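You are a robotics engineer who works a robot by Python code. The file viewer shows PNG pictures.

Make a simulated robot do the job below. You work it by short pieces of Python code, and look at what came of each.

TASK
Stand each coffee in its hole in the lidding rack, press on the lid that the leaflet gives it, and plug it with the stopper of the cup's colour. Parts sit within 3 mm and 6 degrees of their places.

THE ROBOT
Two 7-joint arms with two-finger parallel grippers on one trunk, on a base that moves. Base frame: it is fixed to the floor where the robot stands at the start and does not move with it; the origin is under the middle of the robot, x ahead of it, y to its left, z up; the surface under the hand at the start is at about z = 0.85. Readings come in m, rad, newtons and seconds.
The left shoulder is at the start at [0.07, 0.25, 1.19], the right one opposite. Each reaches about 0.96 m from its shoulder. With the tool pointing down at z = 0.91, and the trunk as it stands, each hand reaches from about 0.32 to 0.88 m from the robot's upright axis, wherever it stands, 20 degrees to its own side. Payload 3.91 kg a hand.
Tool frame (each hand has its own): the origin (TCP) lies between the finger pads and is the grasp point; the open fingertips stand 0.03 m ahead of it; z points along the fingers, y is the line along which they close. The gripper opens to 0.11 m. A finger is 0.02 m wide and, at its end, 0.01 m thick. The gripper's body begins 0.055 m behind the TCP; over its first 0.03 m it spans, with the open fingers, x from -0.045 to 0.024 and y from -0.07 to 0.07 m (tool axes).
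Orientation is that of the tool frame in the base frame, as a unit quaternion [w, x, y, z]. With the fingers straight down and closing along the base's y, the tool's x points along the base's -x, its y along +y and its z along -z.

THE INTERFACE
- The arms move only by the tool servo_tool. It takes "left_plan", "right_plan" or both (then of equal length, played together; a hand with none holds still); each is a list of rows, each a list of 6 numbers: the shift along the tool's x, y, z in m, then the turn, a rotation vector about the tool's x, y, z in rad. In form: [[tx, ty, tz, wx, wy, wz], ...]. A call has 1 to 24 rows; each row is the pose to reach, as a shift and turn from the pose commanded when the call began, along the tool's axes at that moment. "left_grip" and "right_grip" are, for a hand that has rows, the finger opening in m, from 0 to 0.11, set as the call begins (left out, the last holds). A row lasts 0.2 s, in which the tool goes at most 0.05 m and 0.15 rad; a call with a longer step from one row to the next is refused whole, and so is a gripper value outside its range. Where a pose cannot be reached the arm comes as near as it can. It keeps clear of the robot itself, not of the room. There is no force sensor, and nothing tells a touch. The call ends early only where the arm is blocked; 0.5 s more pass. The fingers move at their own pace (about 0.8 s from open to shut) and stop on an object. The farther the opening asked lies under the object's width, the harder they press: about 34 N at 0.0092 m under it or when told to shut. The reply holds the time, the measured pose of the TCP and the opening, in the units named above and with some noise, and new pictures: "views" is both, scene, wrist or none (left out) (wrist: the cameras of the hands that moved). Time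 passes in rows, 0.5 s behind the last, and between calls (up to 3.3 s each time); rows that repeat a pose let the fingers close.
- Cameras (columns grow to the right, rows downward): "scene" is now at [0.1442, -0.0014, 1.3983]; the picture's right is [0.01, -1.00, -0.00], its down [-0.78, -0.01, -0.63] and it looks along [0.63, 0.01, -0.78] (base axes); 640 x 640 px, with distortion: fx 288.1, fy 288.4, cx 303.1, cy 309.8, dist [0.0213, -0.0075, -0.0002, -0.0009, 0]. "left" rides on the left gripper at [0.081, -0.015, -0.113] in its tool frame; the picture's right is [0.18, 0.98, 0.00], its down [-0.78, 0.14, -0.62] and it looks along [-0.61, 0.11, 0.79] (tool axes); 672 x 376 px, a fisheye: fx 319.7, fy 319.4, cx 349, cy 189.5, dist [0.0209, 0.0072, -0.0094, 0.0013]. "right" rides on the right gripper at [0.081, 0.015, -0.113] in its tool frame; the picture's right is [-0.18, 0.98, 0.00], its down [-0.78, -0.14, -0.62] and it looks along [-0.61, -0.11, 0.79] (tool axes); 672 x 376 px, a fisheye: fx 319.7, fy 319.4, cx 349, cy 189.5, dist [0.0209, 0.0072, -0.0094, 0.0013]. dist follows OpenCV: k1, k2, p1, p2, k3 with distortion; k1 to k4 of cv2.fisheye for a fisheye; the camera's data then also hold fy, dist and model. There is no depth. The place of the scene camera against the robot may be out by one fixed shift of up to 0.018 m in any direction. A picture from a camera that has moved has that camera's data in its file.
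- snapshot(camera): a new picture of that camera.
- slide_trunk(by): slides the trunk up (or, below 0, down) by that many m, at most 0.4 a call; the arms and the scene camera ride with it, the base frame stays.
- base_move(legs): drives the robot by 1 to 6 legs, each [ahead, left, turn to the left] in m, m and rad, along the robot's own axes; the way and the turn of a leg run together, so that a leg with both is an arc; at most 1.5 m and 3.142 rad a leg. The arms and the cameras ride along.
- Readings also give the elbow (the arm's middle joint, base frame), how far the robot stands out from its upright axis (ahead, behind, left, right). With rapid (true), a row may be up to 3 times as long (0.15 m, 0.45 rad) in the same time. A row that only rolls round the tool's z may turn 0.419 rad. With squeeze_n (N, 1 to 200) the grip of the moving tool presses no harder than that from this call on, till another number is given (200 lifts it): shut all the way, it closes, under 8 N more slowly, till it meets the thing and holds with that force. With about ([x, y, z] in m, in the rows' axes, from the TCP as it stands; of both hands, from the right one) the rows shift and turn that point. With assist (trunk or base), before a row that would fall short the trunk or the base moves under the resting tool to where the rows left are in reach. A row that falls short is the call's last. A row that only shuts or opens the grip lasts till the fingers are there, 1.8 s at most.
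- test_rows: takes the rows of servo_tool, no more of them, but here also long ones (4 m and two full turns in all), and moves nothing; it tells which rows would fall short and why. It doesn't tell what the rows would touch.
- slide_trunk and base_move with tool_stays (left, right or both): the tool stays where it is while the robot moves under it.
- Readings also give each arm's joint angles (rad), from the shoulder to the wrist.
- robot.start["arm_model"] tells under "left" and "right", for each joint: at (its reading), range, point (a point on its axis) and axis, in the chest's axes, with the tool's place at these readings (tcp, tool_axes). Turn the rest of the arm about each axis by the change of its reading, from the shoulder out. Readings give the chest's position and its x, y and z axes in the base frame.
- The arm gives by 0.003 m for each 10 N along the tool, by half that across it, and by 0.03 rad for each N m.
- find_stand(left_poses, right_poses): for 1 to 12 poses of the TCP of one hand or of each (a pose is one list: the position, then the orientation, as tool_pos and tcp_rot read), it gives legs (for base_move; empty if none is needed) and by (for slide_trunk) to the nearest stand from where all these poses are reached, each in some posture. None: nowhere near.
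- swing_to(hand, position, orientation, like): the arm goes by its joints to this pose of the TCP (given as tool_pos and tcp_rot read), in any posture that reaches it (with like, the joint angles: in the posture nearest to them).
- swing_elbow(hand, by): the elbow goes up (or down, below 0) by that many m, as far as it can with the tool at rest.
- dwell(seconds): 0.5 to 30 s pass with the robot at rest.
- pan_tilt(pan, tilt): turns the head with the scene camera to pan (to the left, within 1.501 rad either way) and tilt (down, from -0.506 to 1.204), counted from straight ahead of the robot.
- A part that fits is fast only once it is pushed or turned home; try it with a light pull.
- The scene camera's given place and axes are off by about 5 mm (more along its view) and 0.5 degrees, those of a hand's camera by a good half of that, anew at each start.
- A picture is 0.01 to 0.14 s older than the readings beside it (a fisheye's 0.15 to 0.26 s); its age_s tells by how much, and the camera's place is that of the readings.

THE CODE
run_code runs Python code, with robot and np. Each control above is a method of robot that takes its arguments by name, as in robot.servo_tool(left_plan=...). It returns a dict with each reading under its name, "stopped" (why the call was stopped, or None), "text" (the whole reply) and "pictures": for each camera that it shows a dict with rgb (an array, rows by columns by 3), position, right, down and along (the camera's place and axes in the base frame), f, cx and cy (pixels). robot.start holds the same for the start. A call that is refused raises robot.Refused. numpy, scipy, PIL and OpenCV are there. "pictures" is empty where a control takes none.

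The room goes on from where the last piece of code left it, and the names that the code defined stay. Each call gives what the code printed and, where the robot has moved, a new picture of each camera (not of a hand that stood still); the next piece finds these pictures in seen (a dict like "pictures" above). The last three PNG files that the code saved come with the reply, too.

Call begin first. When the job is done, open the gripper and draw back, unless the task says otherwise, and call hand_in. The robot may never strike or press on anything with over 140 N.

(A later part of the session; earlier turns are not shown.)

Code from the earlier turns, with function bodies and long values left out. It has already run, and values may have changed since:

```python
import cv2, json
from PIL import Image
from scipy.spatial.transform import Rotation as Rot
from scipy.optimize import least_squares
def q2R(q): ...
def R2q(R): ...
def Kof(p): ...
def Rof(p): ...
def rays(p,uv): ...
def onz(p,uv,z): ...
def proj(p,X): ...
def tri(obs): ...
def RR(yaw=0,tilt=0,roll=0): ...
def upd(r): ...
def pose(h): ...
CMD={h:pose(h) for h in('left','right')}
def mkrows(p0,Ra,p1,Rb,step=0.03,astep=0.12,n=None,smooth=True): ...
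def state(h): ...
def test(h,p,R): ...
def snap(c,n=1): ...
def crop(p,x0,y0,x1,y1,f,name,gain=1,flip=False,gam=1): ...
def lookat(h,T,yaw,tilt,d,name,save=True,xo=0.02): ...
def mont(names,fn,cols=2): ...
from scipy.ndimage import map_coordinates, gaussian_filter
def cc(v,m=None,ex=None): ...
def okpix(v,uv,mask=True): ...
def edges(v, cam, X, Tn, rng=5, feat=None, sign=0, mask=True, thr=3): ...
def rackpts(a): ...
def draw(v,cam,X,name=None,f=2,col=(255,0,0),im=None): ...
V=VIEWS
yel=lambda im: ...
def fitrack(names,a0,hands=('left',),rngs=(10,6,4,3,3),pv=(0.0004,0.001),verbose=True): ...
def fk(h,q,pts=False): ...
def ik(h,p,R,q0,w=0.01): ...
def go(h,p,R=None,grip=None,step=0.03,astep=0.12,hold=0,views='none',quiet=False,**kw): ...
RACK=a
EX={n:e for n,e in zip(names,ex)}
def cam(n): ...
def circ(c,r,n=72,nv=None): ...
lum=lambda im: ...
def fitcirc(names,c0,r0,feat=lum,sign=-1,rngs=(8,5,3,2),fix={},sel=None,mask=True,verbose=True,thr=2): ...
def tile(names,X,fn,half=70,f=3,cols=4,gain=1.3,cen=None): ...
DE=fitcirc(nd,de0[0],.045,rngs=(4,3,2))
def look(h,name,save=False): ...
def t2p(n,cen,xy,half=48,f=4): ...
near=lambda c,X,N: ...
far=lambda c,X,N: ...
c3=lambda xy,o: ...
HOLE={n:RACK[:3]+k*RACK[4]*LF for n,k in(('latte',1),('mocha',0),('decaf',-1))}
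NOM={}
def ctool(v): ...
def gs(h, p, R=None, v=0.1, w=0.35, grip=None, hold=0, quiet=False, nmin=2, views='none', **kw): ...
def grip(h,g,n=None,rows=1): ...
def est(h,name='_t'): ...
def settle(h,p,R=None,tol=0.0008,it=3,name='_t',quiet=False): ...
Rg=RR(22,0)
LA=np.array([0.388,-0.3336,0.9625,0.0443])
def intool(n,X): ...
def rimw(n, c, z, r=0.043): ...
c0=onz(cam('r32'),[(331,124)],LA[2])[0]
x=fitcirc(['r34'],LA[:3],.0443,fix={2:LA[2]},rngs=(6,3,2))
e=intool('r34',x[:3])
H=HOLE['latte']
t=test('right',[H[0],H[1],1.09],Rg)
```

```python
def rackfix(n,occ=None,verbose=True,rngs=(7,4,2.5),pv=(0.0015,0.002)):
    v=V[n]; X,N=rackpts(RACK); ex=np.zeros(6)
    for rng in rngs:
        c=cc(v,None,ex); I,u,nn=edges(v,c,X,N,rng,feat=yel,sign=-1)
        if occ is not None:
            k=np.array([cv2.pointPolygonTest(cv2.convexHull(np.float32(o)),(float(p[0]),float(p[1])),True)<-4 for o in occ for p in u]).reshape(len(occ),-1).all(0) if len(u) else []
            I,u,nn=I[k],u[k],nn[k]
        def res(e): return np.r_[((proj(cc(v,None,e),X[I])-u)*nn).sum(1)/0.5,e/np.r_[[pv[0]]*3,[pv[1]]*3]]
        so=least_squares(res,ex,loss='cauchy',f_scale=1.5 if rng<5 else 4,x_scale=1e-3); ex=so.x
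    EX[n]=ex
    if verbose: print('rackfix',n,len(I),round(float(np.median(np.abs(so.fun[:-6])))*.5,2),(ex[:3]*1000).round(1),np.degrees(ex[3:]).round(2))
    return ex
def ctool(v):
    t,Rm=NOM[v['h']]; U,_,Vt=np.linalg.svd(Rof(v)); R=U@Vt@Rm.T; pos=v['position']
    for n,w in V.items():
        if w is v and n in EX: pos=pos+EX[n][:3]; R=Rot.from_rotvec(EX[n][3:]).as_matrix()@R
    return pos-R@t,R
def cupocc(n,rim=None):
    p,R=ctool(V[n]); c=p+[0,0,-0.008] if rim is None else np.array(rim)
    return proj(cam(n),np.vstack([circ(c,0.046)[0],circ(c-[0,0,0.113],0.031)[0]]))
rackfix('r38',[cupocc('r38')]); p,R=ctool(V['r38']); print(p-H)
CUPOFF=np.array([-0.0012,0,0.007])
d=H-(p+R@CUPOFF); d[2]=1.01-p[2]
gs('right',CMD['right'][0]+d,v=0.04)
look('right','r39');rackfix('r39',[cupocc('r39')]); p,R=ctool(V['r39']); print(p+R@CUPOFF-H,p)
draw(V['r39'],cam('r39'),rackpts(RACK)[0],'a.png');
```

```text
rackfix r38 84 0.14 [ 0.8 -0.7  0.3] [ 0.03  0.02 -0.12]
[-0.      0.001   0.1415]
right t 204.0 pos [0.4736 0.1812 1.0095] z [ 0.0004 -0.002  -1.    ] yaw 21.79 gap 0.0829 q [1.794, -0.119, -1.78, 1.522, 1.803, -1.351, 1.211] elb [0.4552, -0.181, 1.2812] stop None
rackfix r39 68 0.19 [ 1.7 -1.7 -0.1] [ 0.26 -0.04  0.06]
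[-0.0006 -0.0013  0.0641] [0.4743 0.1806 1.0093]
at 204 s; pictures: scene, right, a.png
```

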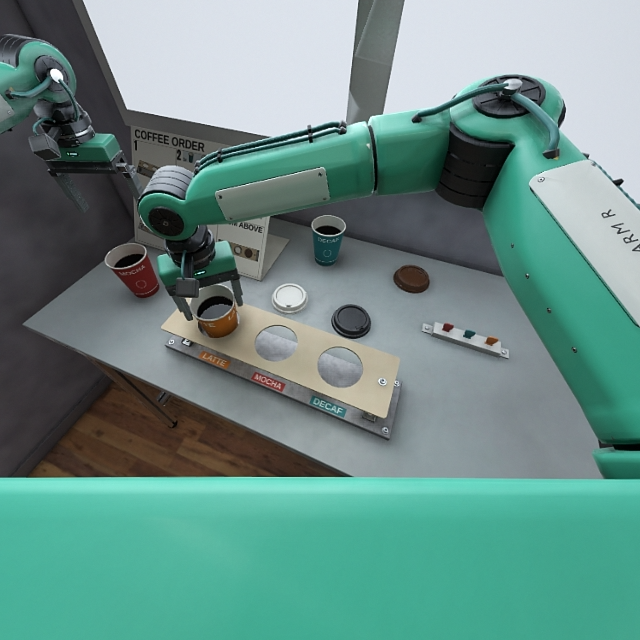

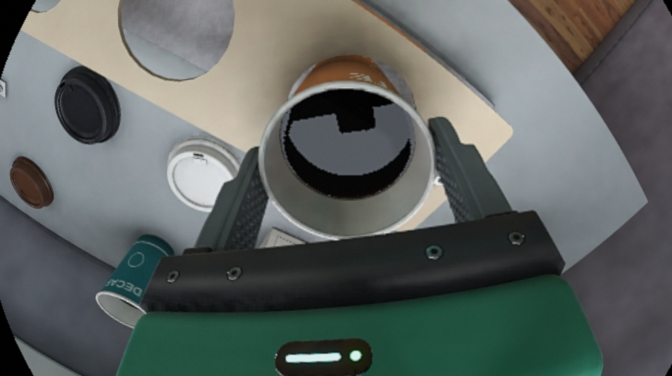

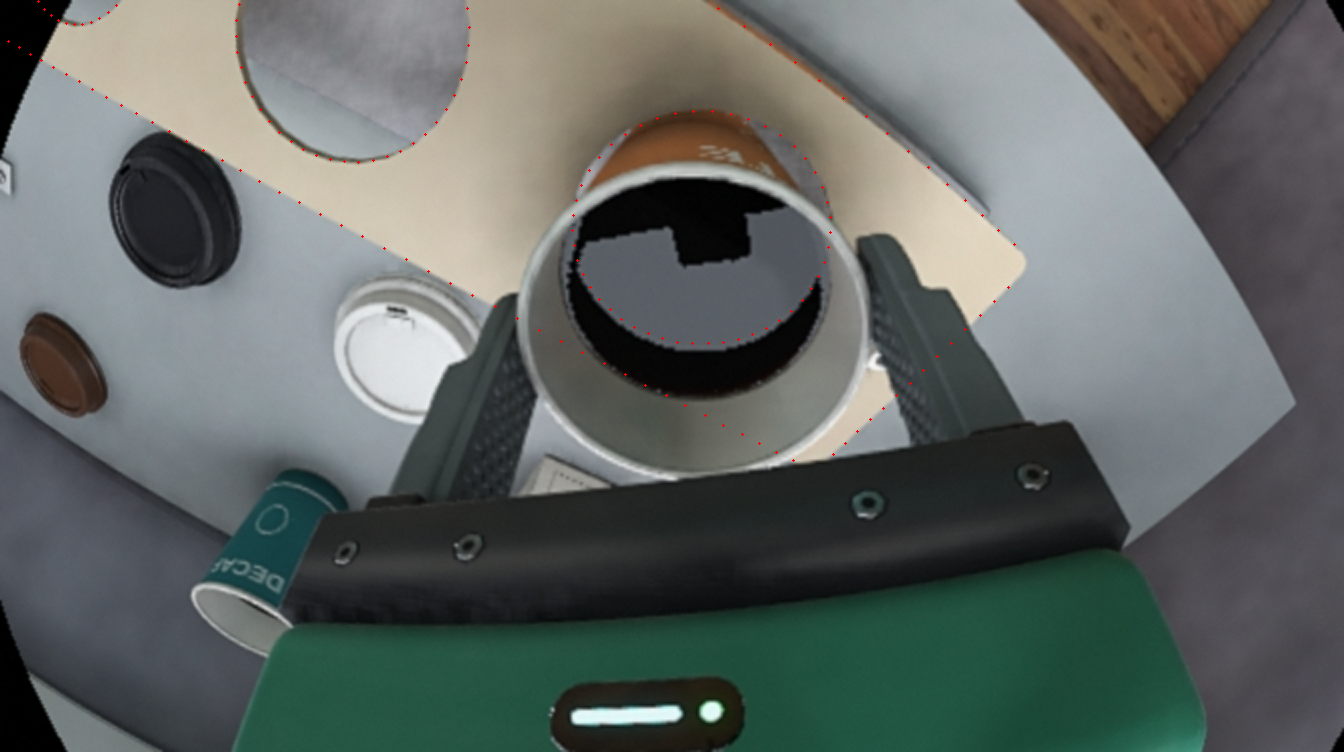

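```python
def shift(n0,n1,box):
    x0,y0,x1,y1=box
    a=V[n0]['rgb'][y0:y1,x0:x1].mean(2).astype(np.float32); b=V[n1]['rgb'][y0:y1,x0:x1].mean(2).astype(np.float32)
    W=np.eye(2,3,dtype=np.float32)
    try: _,W=cv2.findTransformECC(a,b,W,cv2.MOTION_TRANSLATION,(3,60,1e-5),None,3)
    except Exception as e: return np.array([np.nan]*2)
    return W[:,2]
d=H-(p+R@CUPOFF); d[2]=0.986-p[2]
gs('right',CMD['right'][0]+d,v=0.025,quiet=True)
for i in range(6):
    n='r40_%d'%i; look('right',n); rackfix(n,[cupocc(n)],False); p,R=ctool(V[n]); sh=shift('r39',n,(310,82,390,100))
    print(i,(p+R@CUPOFF-H)[:2]*1000,p[2].round(4),V[n]['tp'][2],CMD['right'][0][2].round(4),sh.round(2))
    if sh[1]>0.6 or i==5: break
    d=H-(p+R@CUPOFF); d[:2]*=0.6; d[2]=-0.002
    gs('right',CMD['right'][0]+d,v=0.02,quiet=True)
```

```text
0 [0.5926 0.1207] 0.9867 0.9875 0.9869 [-0.04 -0.02]
1 [ 0.0567 -0.8432] 0.9839 0.9843 0.9849 [-0.09  0.02]
2 [0.3544 0.7545] 0.9835 0.9838 0.9829 [0.04 0.08]
3 [0.043  0.3168] 0.9831 0.9834 0.9809 [0.12 0.32]
4 [-0.0957  0.7573] 0.9811 0.9818 0.9789 [0.08 1.76]
at 211 s; pictures: scene, right
```

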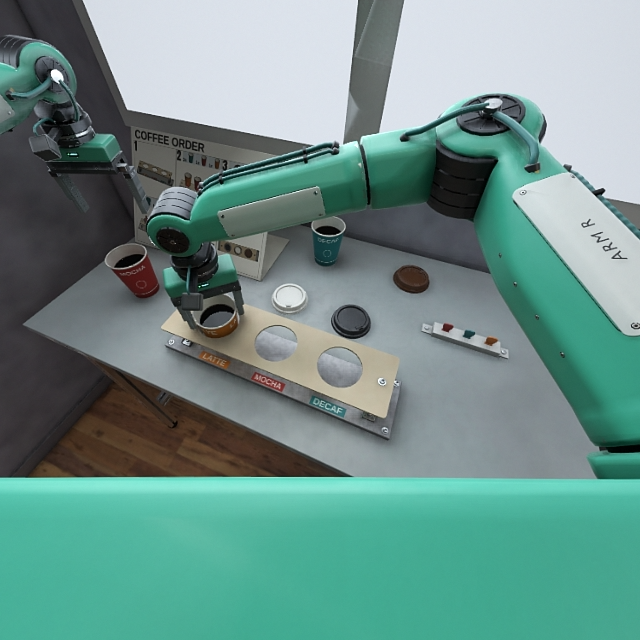

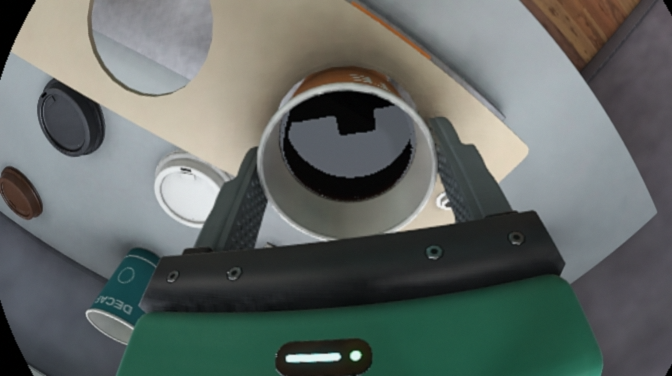

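```python
gs('right',CMD['right'][0]+[0,0,0.002],v=0.02,quiet=True)
grip('right',0.092,9,rows=3); grip('right',0.108,9,rows=2)
gs('right',CMD['right'][0]+[0,0,0.07],v=0.06)
look('right','r41'); rim=np.r_[H[:2],0.9755]; rackfix('r41',[cupocc('r41',rim)])
gs('right',CMD['right'][0]+[-0.02,-0.06,0.01],RR(-40,0),v=0.1,w=0.6)
look('right','r42'); rackfix('r42',[cupocc('r42',rim)])
x=fitcirc(['r41','r42'],rim,.0443,rngs=(5,3,2),sign=0,feat=None); print((x[:2]-H[:2])*1000, rimw('r41',x,x[2],.044))
tile(['r41','r42'],circ(x[:3],x[3])[0],'a.png',half=100,f=3,gain=1);
```

```text
right t 212.7 pos [0.4748 0.1839 0.9792] z [ 0.0004 -0.002  -1.    ] yaw 21.79 gap 0.0918 q [1.754, -0.133, -1.817, 1.511, 1.77, -1.318, 1.215] elb [0.4566, -0.177, 1.2614] stop None
right t 213.5 pos [0.4749 0.184  0.9793] z [ 0.0008 -0.0039 -1.    ] yaw 21.79 gap 0.1076 q [1.754, -0.133, -1.817, 1.51, 1.772, -1.318, 1.213] elb [0.4566, -0.177, 1.2614] stop None
right t 215.1 pos [0.4746 0.1828 1.0515] z [ 0.0004 -0.002  -1.    ] yaw 21.79 gap 0.1076 q [1.855, -0.115, -1.735, 1.506, 1.868, -1.401, 1.192] elb [0.4493, -0.1839, 1.3022] stop None
rackfix r41 78 0.11 [ 0.7  0.4 -0.4] [ 0.17  0.02 -0.01]
Traceback (most recent call last):
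  File "code41", line 6, in <module>
    gs('right',CMD['right'][0]+[-0.02,-0.06,0.01],RR(-40,0),v=0.1,w=0.6)
    ~~^^^^^^^^^^^^^^^^^^^^^^^^^^^^^^^^^^^^^^^^^^^^^^^^^^^^^^^^^^^^^^^^^^
  File "code24", line 26, in gs
    a.update(kw); r=upd(robot.servo_tool(**a)); CMD[h]=(p,R)
                        ~~~~~~~~~~~~~~~~^^^^^
Refused: row 4 steps farther than a row can; nothing moved
at 216 s; pictures: scene, right
```

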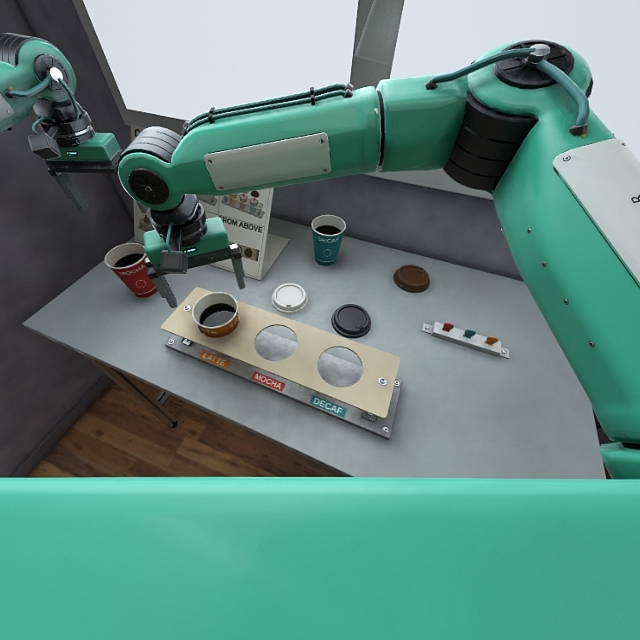

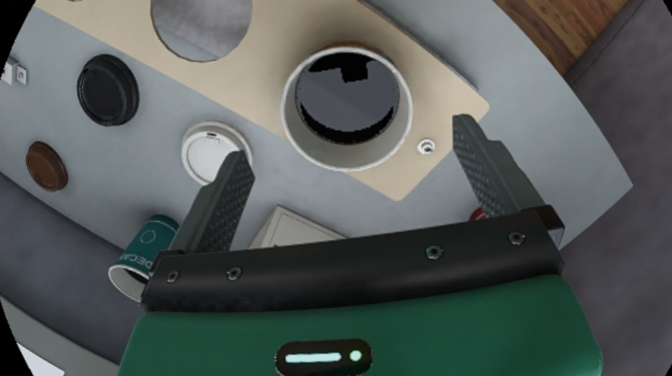

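```python
gs('right',CMD['right'][0]+[-0.02,-0.06,0.01],RR(-40,0),v=0.1,w=0.45)
look('right','r42'); rackfix('r42',[cupocc('r42',rim)])
x=fitcirc(['r41','r42'],rim,.0443,rngs=(5,3,2),sign=0,feat=None); print((x[:2]-H[:2])*1000, rimw('r41',x,x[2],.044))
tile(['r41','r42'],circ(x[:3],x[3])[0],'a.png',half=100,f=3,gain=1);
Rd=RR(22,0)
gs('right',[0.60,-0.06,1.08],RR(0,0),v=0.14,w=0.45)
t=test('right',[DE[0],DE[1],0.97],Rd)
gs('right',[DE[0],DE[1],1.03],Rd,v=0.12,w=0.45)
look('right','r43')
x=fitcirc(['r43'],DE[:3],.0443,fix={2:.9625},rngs=(8,4,2));print(intool('r43',x[:3]))
draw(V['r43'],cam('r43'),circ(x[:3],x[3])[0],'b.png');
```

```text
right t 218.4 pos [0.4538 0.1246 1.0604] z [-0.0032 -0.0031 -1.    ] yaw -39.88 gap 0.1076 q [1.979, 0.014, -1.822, 1.714, 1.957, -1.29, 2.286] elb [0.4398, -0.2376, 1.3494] stop None
rackfix r42 160 0.14 [ 0.1 -1.4  1.4] [ 0.09 -0.04  0.03]
[0.4768 0.1827 0.9733 0.0418] [('r41', 67, 0.41), ('r42', 55, 0.32)]
[0.6711 0.3386] [ 0.1 -1.1 89.6 86.1]
right t 221.1 pos [ 0.5997 -0.0584  1.078 ] z [-0.006  0.    -1.   ] yaw -0.11 gap 0.1076 q [1.897, 0.403, -1.82, 1.606, 1.871, -1.449, 1.15] elb [0.4293, -0.3923, 1.311] stop None
every row is in reach
right t 223.2 pos [ 0.7639 -0.0504  1.031 ] z [-0.0027  0.0035 -1.    ] yaw 22.15 gap 0.1076 q [1.702, 0.126, -1.792, 0.864, 1.805, -1.494, 0.33] elb [0.4662, -0.2804, 1.2487] stop None
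[ 0.7632 -0.0509  0.9625  0.0441] [('r43', 72, 0.12)]
[-0.0002 -0.0007  0.067 ]
at 224 s; pictures: scene, right, a.png, b.png
```

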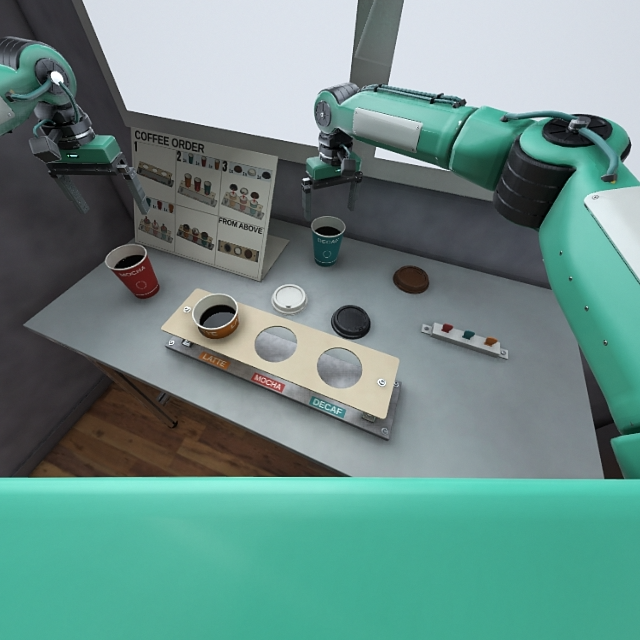

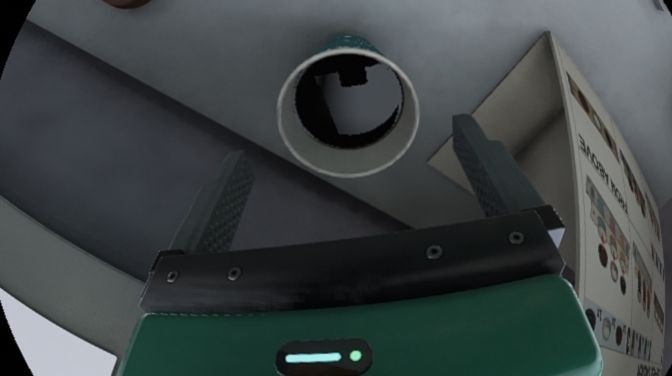

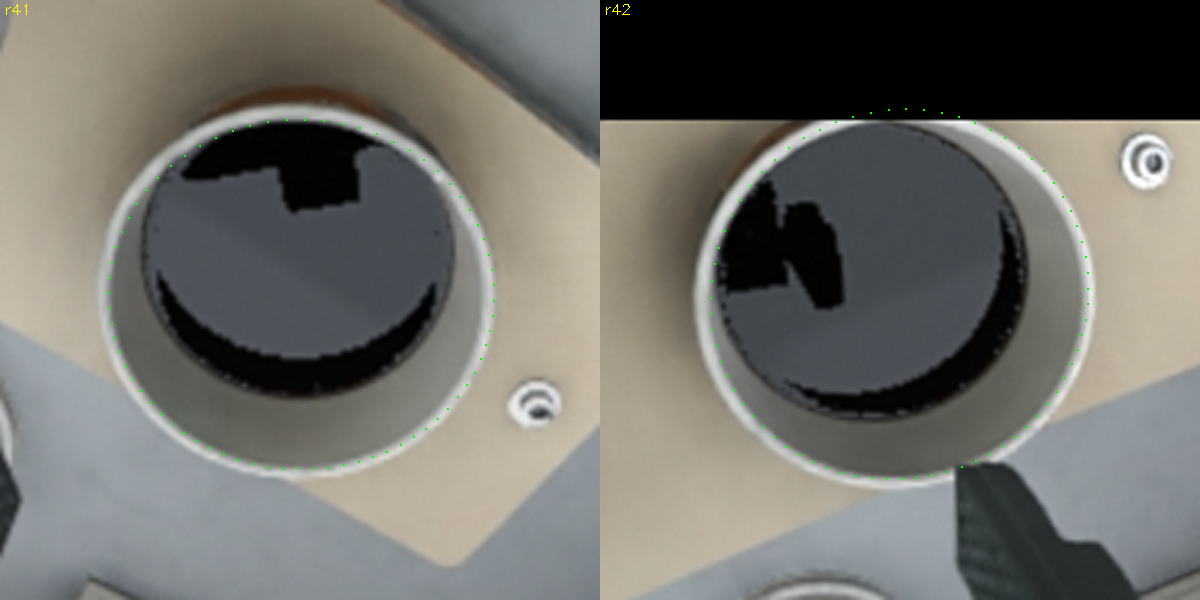

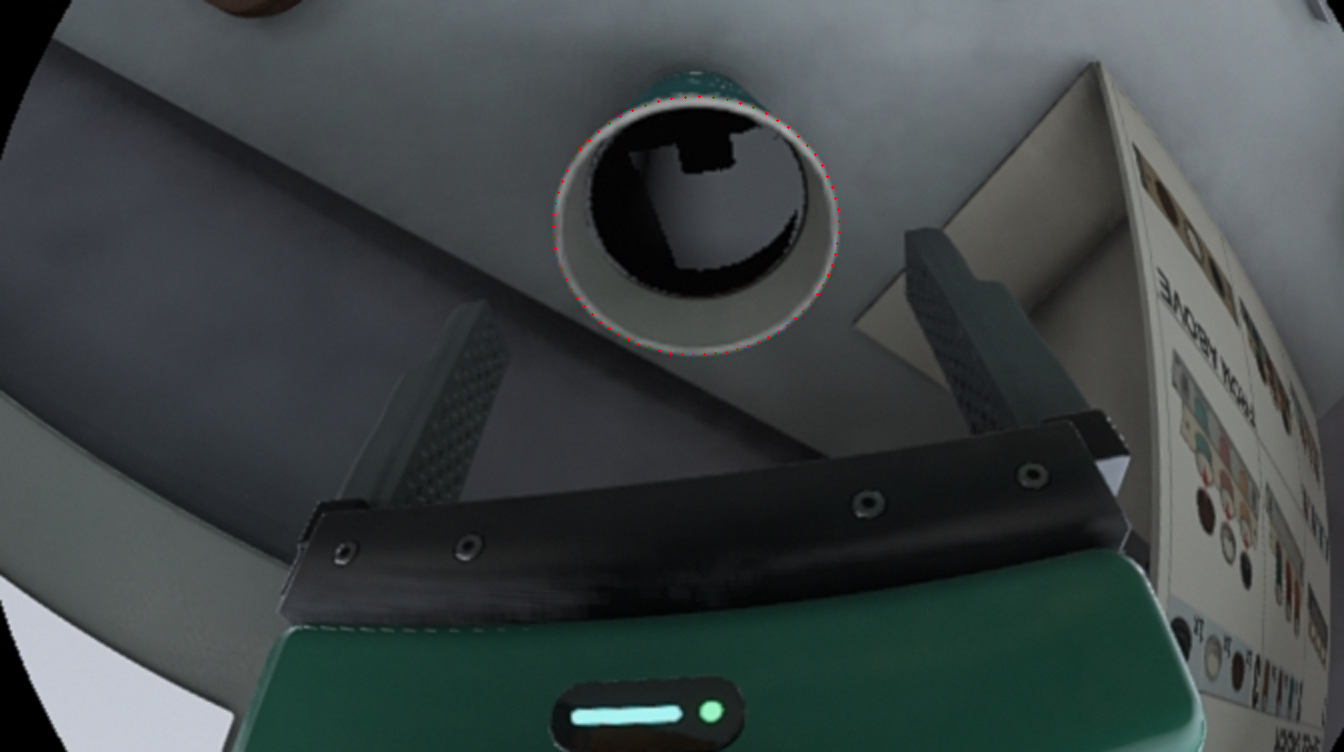

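```python
def pickcup(h,C,Rg,tag):
    C=np.array(C[:3],float); C[2]=.9625
    grip(h,0.11)
    settle(h,[C[0],C[1],1.005],Rg,it=1,tol=0.0012,name=tag+'a')
    x=fitcirc([tag+'a'],C,.0443,fix={2:C[2]},rngs=(6,3,2)); e=intool(tag+'a',x[:3]); print(e)
    assert np.hypot(e[0],e[1])<0.004 and abs(x[3]-.0442)<.001
    p,R=ctool(V[tag+'a'])
    gs(h,CMD[h][0]+np.r_[x[:2]-p[:2],0.970-p[2]],v=0.05,quiet=True)
    look(h,tag+'b');x=fitcirc([tag+'b'],x[:3],.0443,fix={2:C[2]},rngs=(6,3,2)); e=intool(tag+'b',x[:3]); print(e)
    assert np.hypot(e[0],e[1])<0.003 and abs(x[3]-.0442)<.001
    grip(h,0.096,9); grip(h,0.070,9,rows=8); look(h,tag+'c')
    gs(h,CMD[h][0]+[0,0,0.010],v=0.02)
    upd(robot.dwell(seconds=1.0));look(h,tag+'d')
    Image.fromarray(np.hstack([crop(V[tag+n],230,30,470,250,2,None,1.3) for n in 'bcd'])).save('a.png')
    print('slip',shift(tag+'c',tag+'d',(310,82,390,100)))
    return e
DE[:2]=x[:2]
gs('right',[DE[0],DE[1],1.008],v=0.05)
eD=pickcup('right',DE,Rd,'rd')
```

```text
right t 224.5 pos [ 0.7619 -0.0504  1.0089] z [-0.0027  0.0035 -1.    ] yaw 22.15 gap 0.1076 q [1.674, 0.131, -1.796, 0.878, 1.784, -1.468, 0.34] elb [0.4674, -0.2819, 1.2347] stop None
right t 224.9 pos [ 0.7618 -0.0504  1.0092] z [-0.0027  0.0035 -1.    ] yaw 22.15 gap 0.1076 q [1.674, 0.131, -1.794, 0.88, 1.784, -1.47, 0.34] elb [0.4674, -0.2819, 1.2347] stop None
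settled right [ 0.7639 -0.0513  1.0041] err mm [-0.8  0.5  0.9] rot [-0.27  0.01  0.15] gap 0.1076
[ 0.7649 -0.0509  0.9625  0.0446] [('rda', 71, 0.19)]
[-0.0012  0.0005  0.042 ]
[ 0.7628 -0.0509  0.9625  0.0441] [('rdb', 53, 0.28)]
[0.0017 0.     0.0056]
right t 229.5 pos [ 0.7662 -0.0492  0.9687] z [-0.0032 -0.0047 -1.    ] yaw 21.56 gap 0.0962 q [1.628, 0.108, -1.833, 0.838, 1.784, -1.424, 0.328] elb [0.4677, -0.2735, 1.212] stop None
right t 231.9 pos [ 0.7658 -0.0489  0.9691] z [-0.0036 -0.0027 -1.    ] yaw 21.68 gap 0.0822 q [1.628, 0.108, -1.829, 0.84, 1.782, -1.426, 0.33] elb [0.4677, -0.2735, 1.212] stop None
right t 233.4 pos [ 0.7646 -0.0501  0.9785] z [-0.0051 -0.0051 -1.    ] yaw 21.68 gap 0.0819 q [1.641, 0.113, -1.82, 0.848, 1.782, -1.438, 0.333] elb [0.4675, -0.2769, 1.2206] stop None
slip [ 0.1608 -0.0504]
at 235 s; pictures: scene, right, a.png
```

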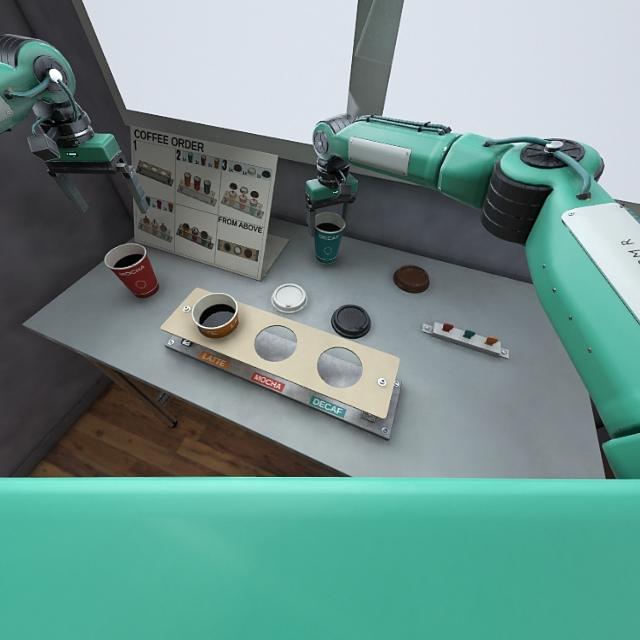

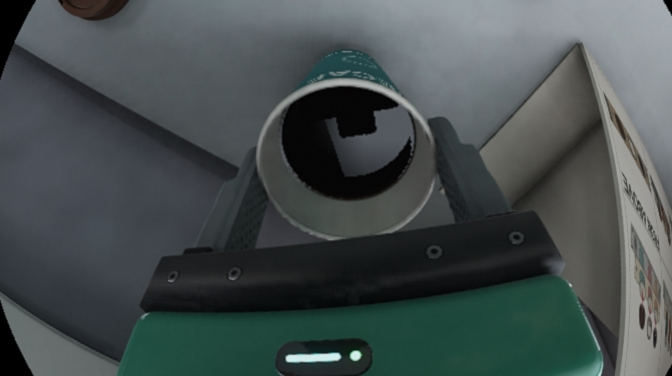

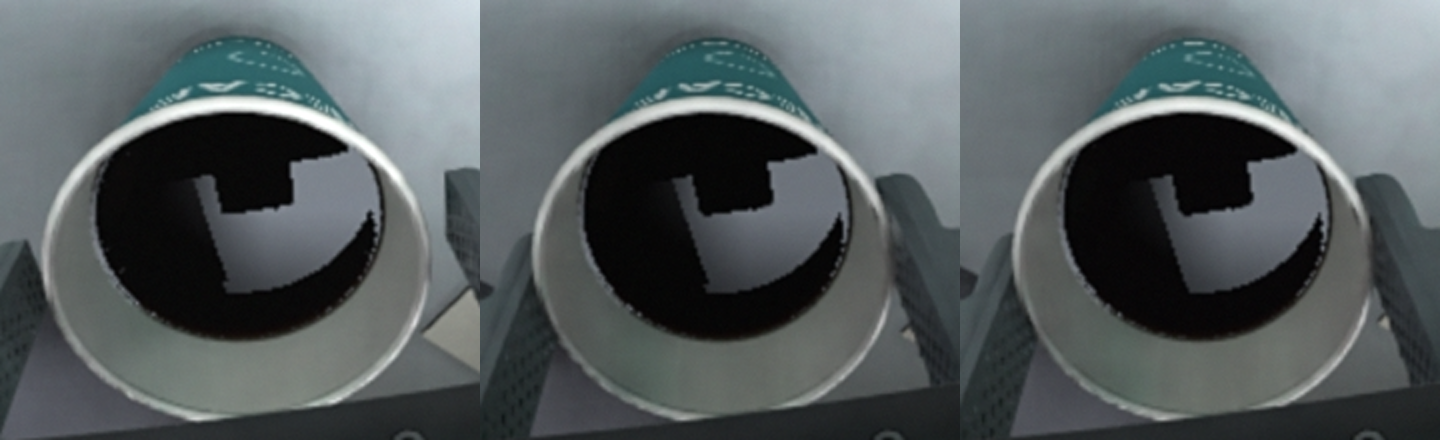

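```python
def carry(h,H,Rg,tag):
    gs(h,[CMD[h][0][0],CMD[h][0][1],1.09],v=0.06,quiet=True)
    t=test(h,[H[0],H[1],1.085],Rg); assert 'every row' in t['text']
    gs(h,[H[0],H[1],1.085],Rg,v=0.11,w=0.3)
    look(h,tag+'e'); rackfix(tag+'e',[cupocc(tag+'e')]); print('slip',shift(tag+'c',tag+'e',(310,82,390,100)))
    Image.fromarray(np.hstack([crop(V[tag+n],230,20,470,250,2,None,1.2) for n in 'ce'])).save('a.png')
carry('right',HOLE['decaf'],Rd,'rd')
```

```text
every row is in reach
right t 241.3 pos [ 0.3761 -0.0524  1.0853] z [-0.0016 -0.0023 -1.    ] yaw 22.01 gap 0.0822 q [1.967, 0.482, -1.703, 2.253, 1.876, -1.4, 1.335] elb [0.4031, -0.4183, 1.3369] stop None
rackfix rde 90 0.18 [ 0.4  0.3 -0.3] [-0.05  0.09  0.04]
slip [0.3375 0.6942]
at 242 s; pictures: scene, right, a.png
```

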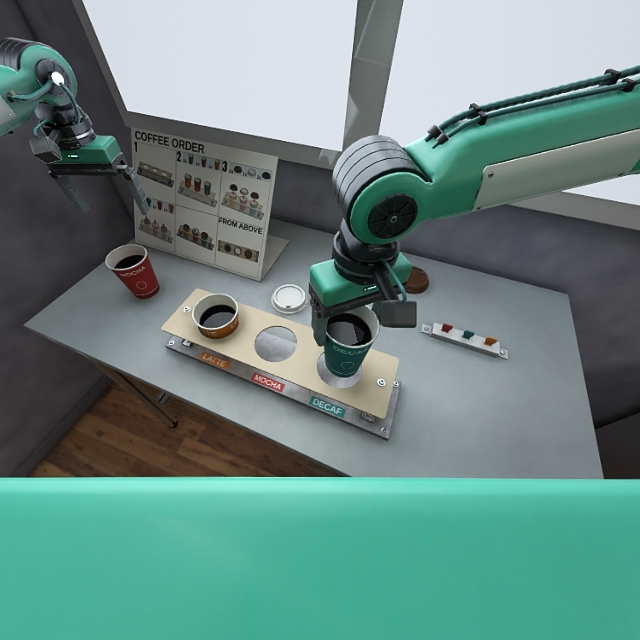

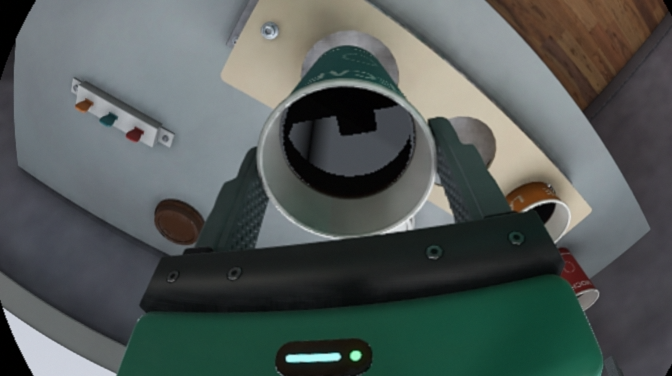

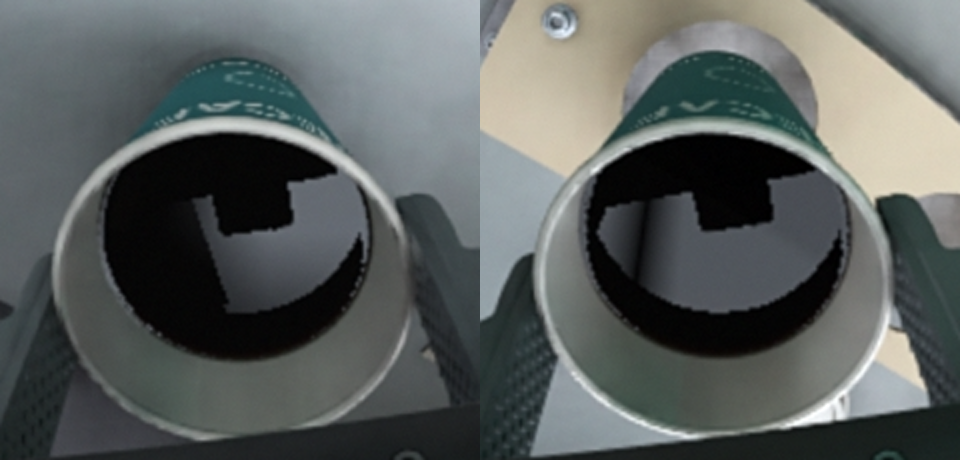

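```python
def placecup(h,H,off,tag,ztouch):
    off=np.array(off)
    p,R=ctool(V[tag+'e']); d=H-(p+R@off); d[2]=1.01-p[2]
    gs(h,CMD[h][0]+d,v=0.04,quiet=True)
    n=tag+'f'; look(h,n);rackfix(n,[cupocc(n)]); p,R=ctool(V[n]); e=p+R@off-H; print(e[:2]*1000)
    assert np.hypot(*e[:2])<0.004
    d=-e*0.8; d[2]=ztouch+0.004-p[2]
    gs(h,CMD[h][0]+d,v=0.025,quiet=True)
    for i in range(7):
        n=tag+'g%d'%i; look(h,n); rackfix(n,[cupocc(n)],False); p,R=ctool(V[n]); sh=shift(tag+'f',n,(310,80,390,100))
        print(i,(p+R@off-H)[:2]*1000,p[2].round(4),V[n]['tp'][2],CMD[h][0][2].round(4),sh.round(2))
        if abs(sh[1])>0.8 and p[2]<ztouch+0.001 or p[2]<ztouch-0.003: break
        d=H-(p+R@off); d[:2]*=0.5; d[2]=-0.002
        gs(h,CMD[h][0]+d,v=0.02,quiet=True)
    else: raise RuntimeError('no touch')
    gs(h,CMD[h][0]+[0,0,0.001],v=0.02,quiet=True)
    grip(h,0.092,9,rows=3); grip(h,0.106,9,rows=2)
    gs(h,CMD[h][0]+[0,0,0.07],v=0.06)
    n=tag+'h';look(h,n); rim=np.r_[H[:2],0.975]; rackfix(n,[cupocc(n,rim)])
    x=fitcirc([n],rim,.0443,rngs=(3,2,2),fix={2:.975},feat=lambda im:im[...,2]); print((x[:2]-H[:2])*1000)
    tile([n],circ(x[:3],x[3])[0],'a.png',half=100,f=4,gain=1); return x
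xD=placecup('right',HOLE['decaf'],[0.003,0,0.006],'rd',0.982)
```

```text
rackfix rdf 81 0.2 [ 2.4 -0.9  2. ] [-0.06  0.85 -0.01]
[-0.1041  0.3574]
0 [-1.3086 -0.7997] 0.9855 0.9863 0.9843 [-0.07 -0.  ]
1 [0.1778 0.25  ] 0.9835 0.9824 0.9823 [-0.19 -0.01]
2 [-0.2103  0.0195] 0.9821 0.9816 0.9803 [-0.13 -0.01]
3 [-0.046   0.4355] 0.9799 0.9785 0.9783 [-0.2   0.09]
4 [0.3387 0.5003] 0.9787 0.9779 0.9763 [-0.15  0.44]
right t 253.2 pos [ 0.3801 -0.0506  0.9769] z [-0.0016 -0.0023 -1.    ] yaw 22.15 gap 0.0924 q [1.801, 0.436, -1.881, 2.262, 1.597, -1.279, 1.401] elb [0.4343, -0.4028, 1.2767] stop None
right t 254.0 pos [ 0.3803 -0.0507  0.9773] z [-0.0012 -0.0043 -1.    ] yaw 22.15 gap 0.1062 q [1.803, 0.436, -1.881, 2.26, 1.6, -1.281, 1.401] elb [0.4343, -0.4028, 1.2767] stop None
right t 255.6 pos [ 0.38   -0.0519  1.0471] z [-0.0012 -0.0043 -1.    ] yaw 22.01 gap 0.1062 q [1.911, 0.466, -1.772, 2.258, 1.78, -1.353, 1.353] elb [0.417, -0.4124, 1.3166] stop None
rackfix rdh 101 0.16 [0.6 0.7 0. ] [-0.03  0.07  0.02]
[ 0.3778 -0.0536  0.975   0.0442] [('rdh', 56, 0.51)]
[ 1.8989 -0.7891]
at 256 s; pictures: scene, right, a.png
```

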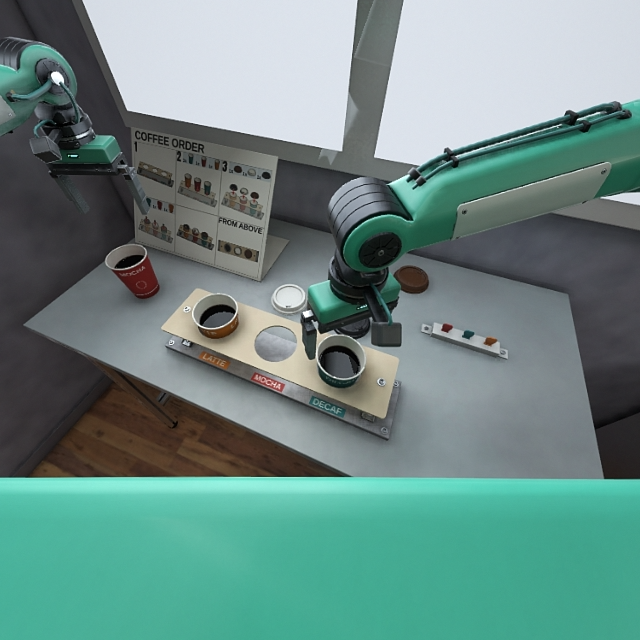

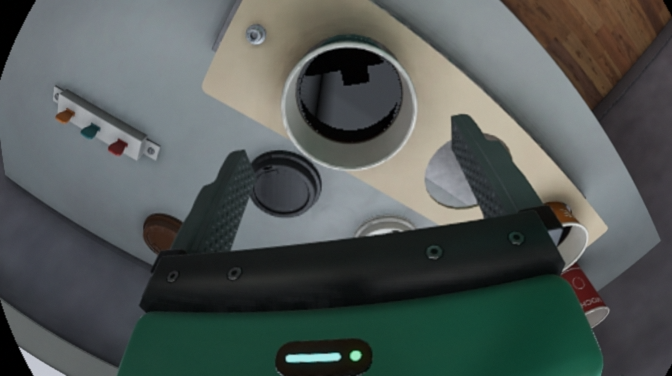

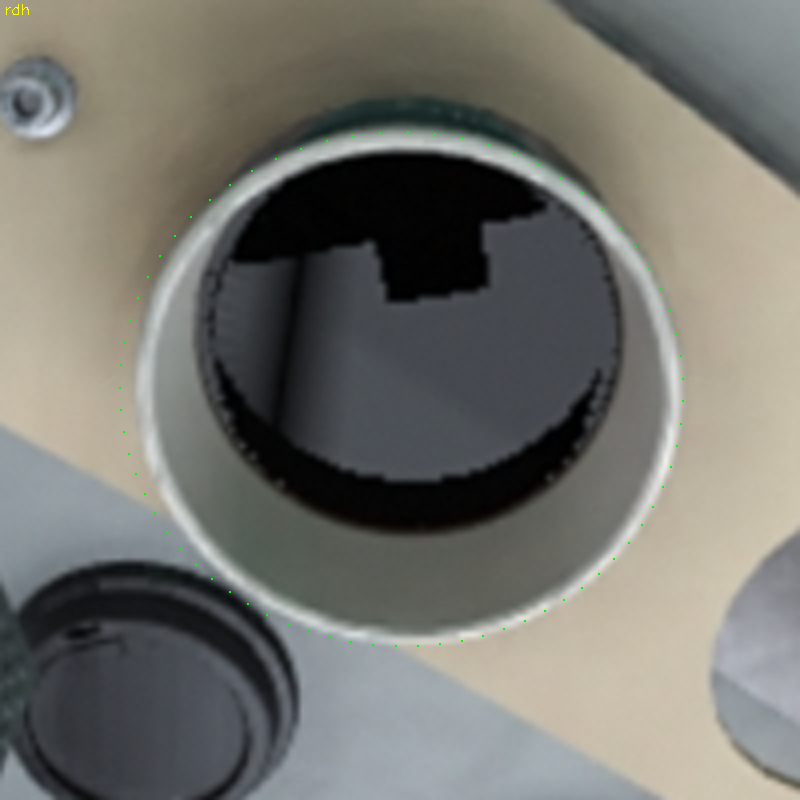

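```python
def ridge(n,X,N,rng=4,sign=1,feat=lambda im:im[...,2],mask=True,thr=1.0,sig=1.0):
    v=V[n];c=cam(n);u=proj(c,X)
    t=proj(c,X+1e-4*np.cross(N,[0,0,1.]))-u; t/=np.linalg.norm(t,axis=1,keepdims=True); nn=np.c_[t[:,1],-t[:,0]]
    nn*=np.sign((nn*(proj(c,X+1e-4*N)-u)).sum(1))[:,None]
    ok=okpix(v,u,mask); F=feat(v['rgb']); ss=np.arange(-rng-4,rng+4.01,.25)
    pr=np.mean([map_coordinates(F,[(u[:,None]+nn[:,None]*ss[None,:,None]+a*t[:,None])[...,k] for k in(1,0)],order=1,mode='nearest') for a in(-1,0,1)],0)
    g=-sign*gaussian_filter(pr,(0,sig*4),order=(0,2))*16; g[:,:16]=0;g[:,-16:]=0
    k=g.argmax(1);I=np.arange(len(k)); ok&=(g[I,k]>thr)&(k>16)&(k<len(ss)-17)
    k=np.clip(k,1,len(ss)-2);a,b,c_=g[I,k-1],g[I,k],g[I,k+1]; d=ss[k]+.125*(a-c_)/np.where(abs(a-2*b+c_)>1e-9,a-2*b+c_,1)
    return np.where(ok)[0],(u+nn*d[:,None])[ok],nn[ok]
def rimfit(names,c0,z=None,verbose=True):
    x=np.r_[c0[:3],.0428,0,0]; th=np.linspace(0,2*np.pi,72,endpoint=False); N=np.c_[np.cos(th),np.sin(th),0*th]
    if z is not None: x[2]=z
    mk=lambda x:x[:3]+N*(x[3]+x[4]*np.cos(2*th)+x[5]*np.sin(2*th))[:,None]
    for rng in(6,3,2):
        E={n:ridge(n,mk(x),N,rng) for n in names}
        def res(y): return np.concatenate([((proj(cam(n),mk(y)[E[n][0]])-E[n][1])*E[n][2]).sum(1) for n in names]+([[(y[2]-z)*1e5]] if z is not None else []))
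        so=least_squares(res,x,loss='cauchy',f_scale=.6 if rng<5 else 2,x_scale=1e-3);x=so.x
    if verbose: print('rim',x[:4],'oval mm',round(4000*np.hypot(x[4],x[5]),1),'n',len(so.fun),'med',np.median(abs(so.fun)).round(2))
    return x,mk(x)
gs('right',[0.42,0.0,1.09],RR(-35,-8),v=0.1,w=0.45)
look('right','r44'); rackfix('r44',[cupocc('r44',np.r_[HOLE[k][:2],.975]) for k in('latte','decaf')])
x,X=rimfit(['rdh','r44'],np.r_[HOLE['decaf'][:2],.975]);print((x[:2]-HOLE['decaf'][:2])*1000)
x2,X2=rimfit(['r41','r42','r44'],np.r_[HOLE['latte'][:2],.975]);print((x2[:2]-HOLE['latte'][:2])*1000)
rimfit(['r43','r13','r12'],DE[:3]);rimfit(['r1','r3','r16','r7'],[0.353,-0.2707,.9625])
Image.fromarray(np.vstack([tile(['rdh','r44'],X,None,half=90,f=3,gain=1),tile(['r41','r44'],X2,None,half=90,f=3,gain=1)])).save('a.png')
```

```text
right t 258.9 pos [0.4178 0.0011 1.0897] z [-0.1124  0.075  -0.9908] yaw -34.86 gap 0.1062 q [1.986, 0.379, -1.772, 2.03, 2.014, -1.293, 2.161] elb [0.4169, -0.3784, 1.3464] stop None
rackfix r44 117 0.08 [ 0.5 -0.2  0.1] [ 0.02 -0.04 -0.06]
rim [ 0.3776 -0.0521  0.9755  0.0419] oval mm 2.6 n 137 med 0.18
[1.6769 0.7177]
rim [0.4764 0.1817 0.9754 0.0421] oval mm 2.7 n 170 med 0.16
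[ 0.2765 -0.7274]
rim [ 0.7631 -0.0509  0.9631  0.0427] oval mm 0.8 n 210 med 0.39
rim [ 0.3525 -0.2704  0.9633  0.0427] oval mm 0.5 n 277 med 0.29
at 259 s; pictures: scene, right, a.png
```

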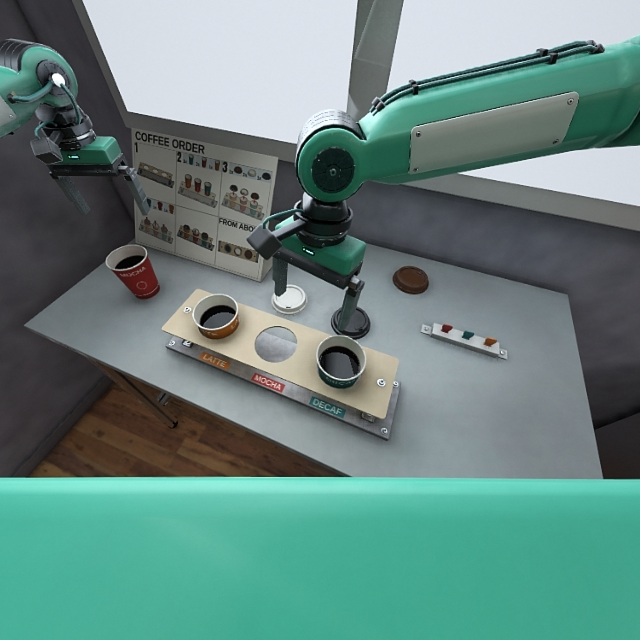

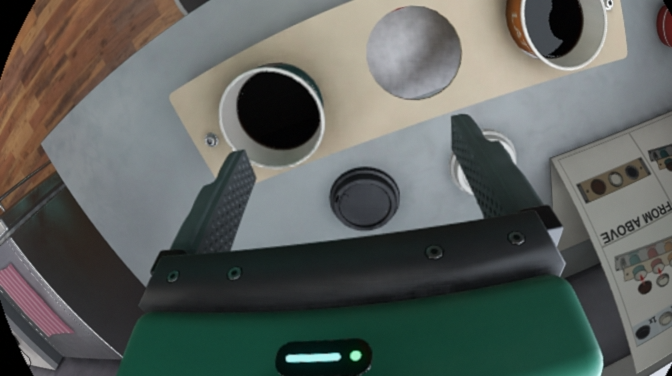

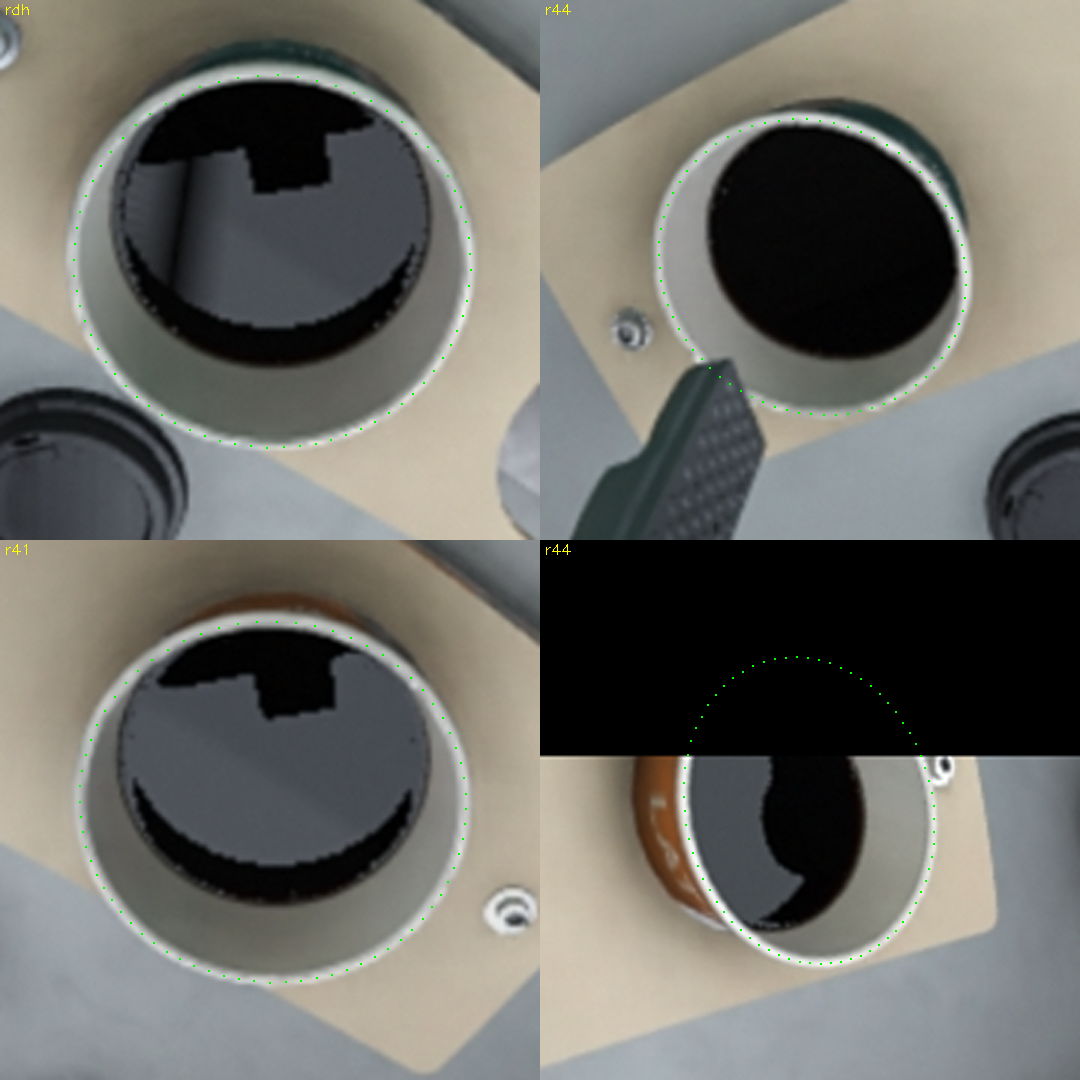

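```python
H=HOLE['decaf']; Rq=RR(-66,0); CD=x[:3].copy()
t=test('right',[CD[0],CD[1],0.985],Rq); assert 'every row' in t['text']
gs('right',[CD[0],CD[1],1.025],Rq,v=0.08,w=0.4,grip=0.106)
look('right','rq0');rackfix('rq0',[cupocc('rq0',CD)]); x,X=rimfit(['rq0'],CD,.9754); e=intool('rq0',x[:3]);print(e)
assert np.hypot(e[0],e[1])<0.004
p,R=ctool(V['rq0']); gs('right',CMD['right'][0]+np.r_[x[:2]-p[:2],0.984-p[2]],v=0.04)
look('right','rq1');rackfix('rq1',[cupocc('rq1',CD)]); x,X=rimfit(['rq1'],CD,.9754); e=intool('rq1',x[:3]);print(e,x[:2]-H[:2])
```

```text
every row is in reach
right t 261.2 pos [ 0.3774 -0.0506  1.0228] z [-0.0017  0.0011 -1.    ] yaw -66.33 gap 0.1062 q [2.053, 0.408, -1.974, 2.272, 1.801, -1.145, 2.882] elb [0.4055, -0.3919, 1.3595] stop None
rackfix rq0 53 0.06 [-1.1  0.9  0.7] [-0.04  0.03  0.09]
rim [ 0.3775 -0.0522  0.9754  0.042 ] oval mm 3.4 n 73 med 0.34
[0.0007 0.0011 0.0484]
right t 262.9 pos [ 0.376  -0.051   0.9859] z [-0.0011 -0.0017 -1.    ] yaw -66.08 gap 0.1062 q [1.988, 0.379, -2.032, 2.272, 1.693, -1.105, 2.927] elb [0.419, -0.3818, 1.3398] stop None
rackfix rq1 43 0.07 [-0.6  0.7  0. ] [-0.01  0.02  0.06]
rim [ 0.3774 -0.0518  0.9754  0.042 ] oval mm 5.0 n 57 med 0.34
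[-0.0001  0.0014  0.01  ] [0.0015 0.001 ]
at 263 s; pictures: scene, right
```

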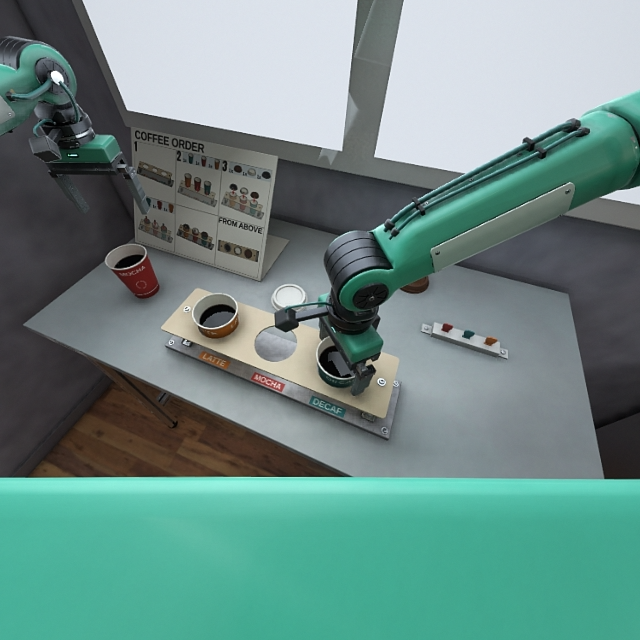

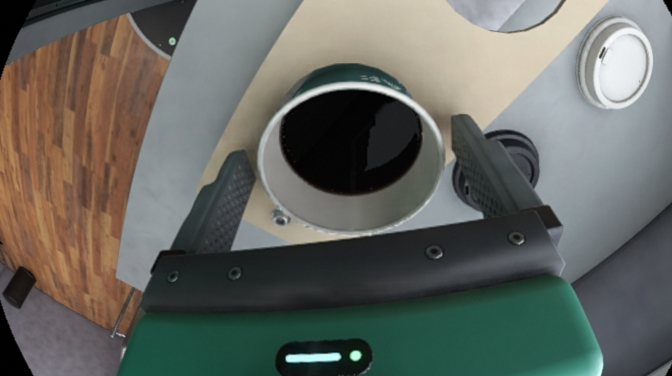

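```python
p,R=ctool(V['rq1'])
gs('right',CMD['right'][0]+R@[0,0.0014,0],quiet=True)
grip('right',0.096,8.5); grip('right',0.070,8.5,rows=8)
gs('right',CMD['right'][0]+[0,0,0.004],v=0.01,quiet=True)
def held(n):
    look('right',n);rackfix(n,[cupocc(n)],False); p,R=ctool(V[n]); x,X=rimfit([n],p+R@[0,0,0.010],p[2]-0.010,False); print(n,p,'cup-hole',((x[:2]-H[:2])*1000).round(1),'tool-hole',((p[:2]-H[:2])*1000).round(1),V[n]['gap']); return x,p
for i in range(3):
    x,p=held('rq2'); d=H[:2]-x[:2]
    if np.linalg.norm(d)<0.0006: break
    gs('right',CMD['right'][0]+np.r_[d*0.9,0],quiet=True)
gs('right',CMD['right'][0]+[0,0,0.9845-p[2]],v=0.01,quiet=True); held('rq3')
for g in(0.086,0.0895,0.093,0.106): grip('right',g,8.5,rows=4)
gs('right',CMD['right'][0]+[0,0,0.07],v=0.06)
look('right','rq4');rackfix('rq4',[cupocc('rq4',CD)]); x,X=rimfit(['rq4'],CD,.9754); print((x[:2]-H[:2])*1000)
tile(['rq4'],X,'a.png',half=100,f=4,gain=1);
```

```text
right t 264.9 pos [ 0.3774 -0.0513  0.9858] z [-0.0049 -0.0039 -1.    ] yaw -66.08 gap 0.0975 q [1.991, 0.372, -2.039, 2.264, 1.7, -1.098, 2.92] elb [0.4191, -0.3781, 1.346] stop None
right t 267.3 pos [ 0.3769 -0.0517  0.9858] z [-0.0044  0.0005 -1.    ] yaw -66.08 gap 0.0822 q [1.99, 0.374, -2.039, 2.265, 1.698, -1.096, 2.922] elb [0.4214, -0.3807, 1.3451] stop None
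rq2 [ 0.379  -0.0509  0.9884] cup-hole [3.6 1.2] tool-hole [3.  1.9] 0.0822
rq2 [ 0.3767 -0.052   0.9886] cup-hole [1.4 0.1] tool-hole [0.8 0.8] 0.0822
rq2 [ 0.3743 -0.0522  0.9884] cup-hole [-1.  -0.1] tool-hole [-1.6  0.6] 0.0822
rq3 [ 0.3741 -0.0517  0.9853] cup-hole [-1.2  0.1] tool-hole [-1.8  1.1] 0.0824
right t 274.2 pos [ 0.3738 -0.0512  0.9862] z [-0.0055 -0.0012 -1.    ] yaw -66.17 gap 0.0866 q [1.99, 0.375, -2.035, 2.274, 1.696, -1.098, 2.93] elb [0.4228, -0.3799, 1.3441] stop None
right t 275.2 pos [ 0.3742 -0.0516  0.9857] z [-0.0011 -0.0017 -1.    ] yaw -66.08 gap 0.0894 q [1.991, 0.374, -2.035, 2.276, 1.695, -1.1, 2.934] elb [0.4209, -0.3753, 1.3442] stop None
right t 276.2 pos [ 0.3745 -0.0514  0.9858] z [-0.0039 -0.0023 -1.    ] yaw -66.08 gap 0.0937 q [1.991, 0.374, -2.035, 2.274, 1.695, -1.1, 2.934] elb [0.4201, -0.377, 1.3428] stop None
right t 277.4 pos [ 0.3746 -0.0514  0.9861] z [-0.0033 -0.005  -1.    ] yaw -66.17 gap 0.1064 q [1.991, 0.374, -2.035, 2.274, 1.696, -1.101, 2.932] elb [0.4201, -0.377, 1.3428] stop None
right t 278.9 pos [ 0.3753 -0.0512  1.0561] z [-0.0039 -0.0023 -1.    ] yaw -66.08 gap 0.1064 q [2.103, 0.422, -1.923, 2.265, 1.888, -1.19, 2.845] elb [0.3951, -0.3955, 1.3793] stop None
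rackfix rq4 55 0.06 [-0.8  0.3 -1.2] [-0.    0.03  0.07]
rim [ 0.3744 -0.0526  0.9754  0.0422] oval mm 2.8 n 73 med 0.2
[-1.5045  0.2405]
at 279 s; pictures: scene, right, a.png
```

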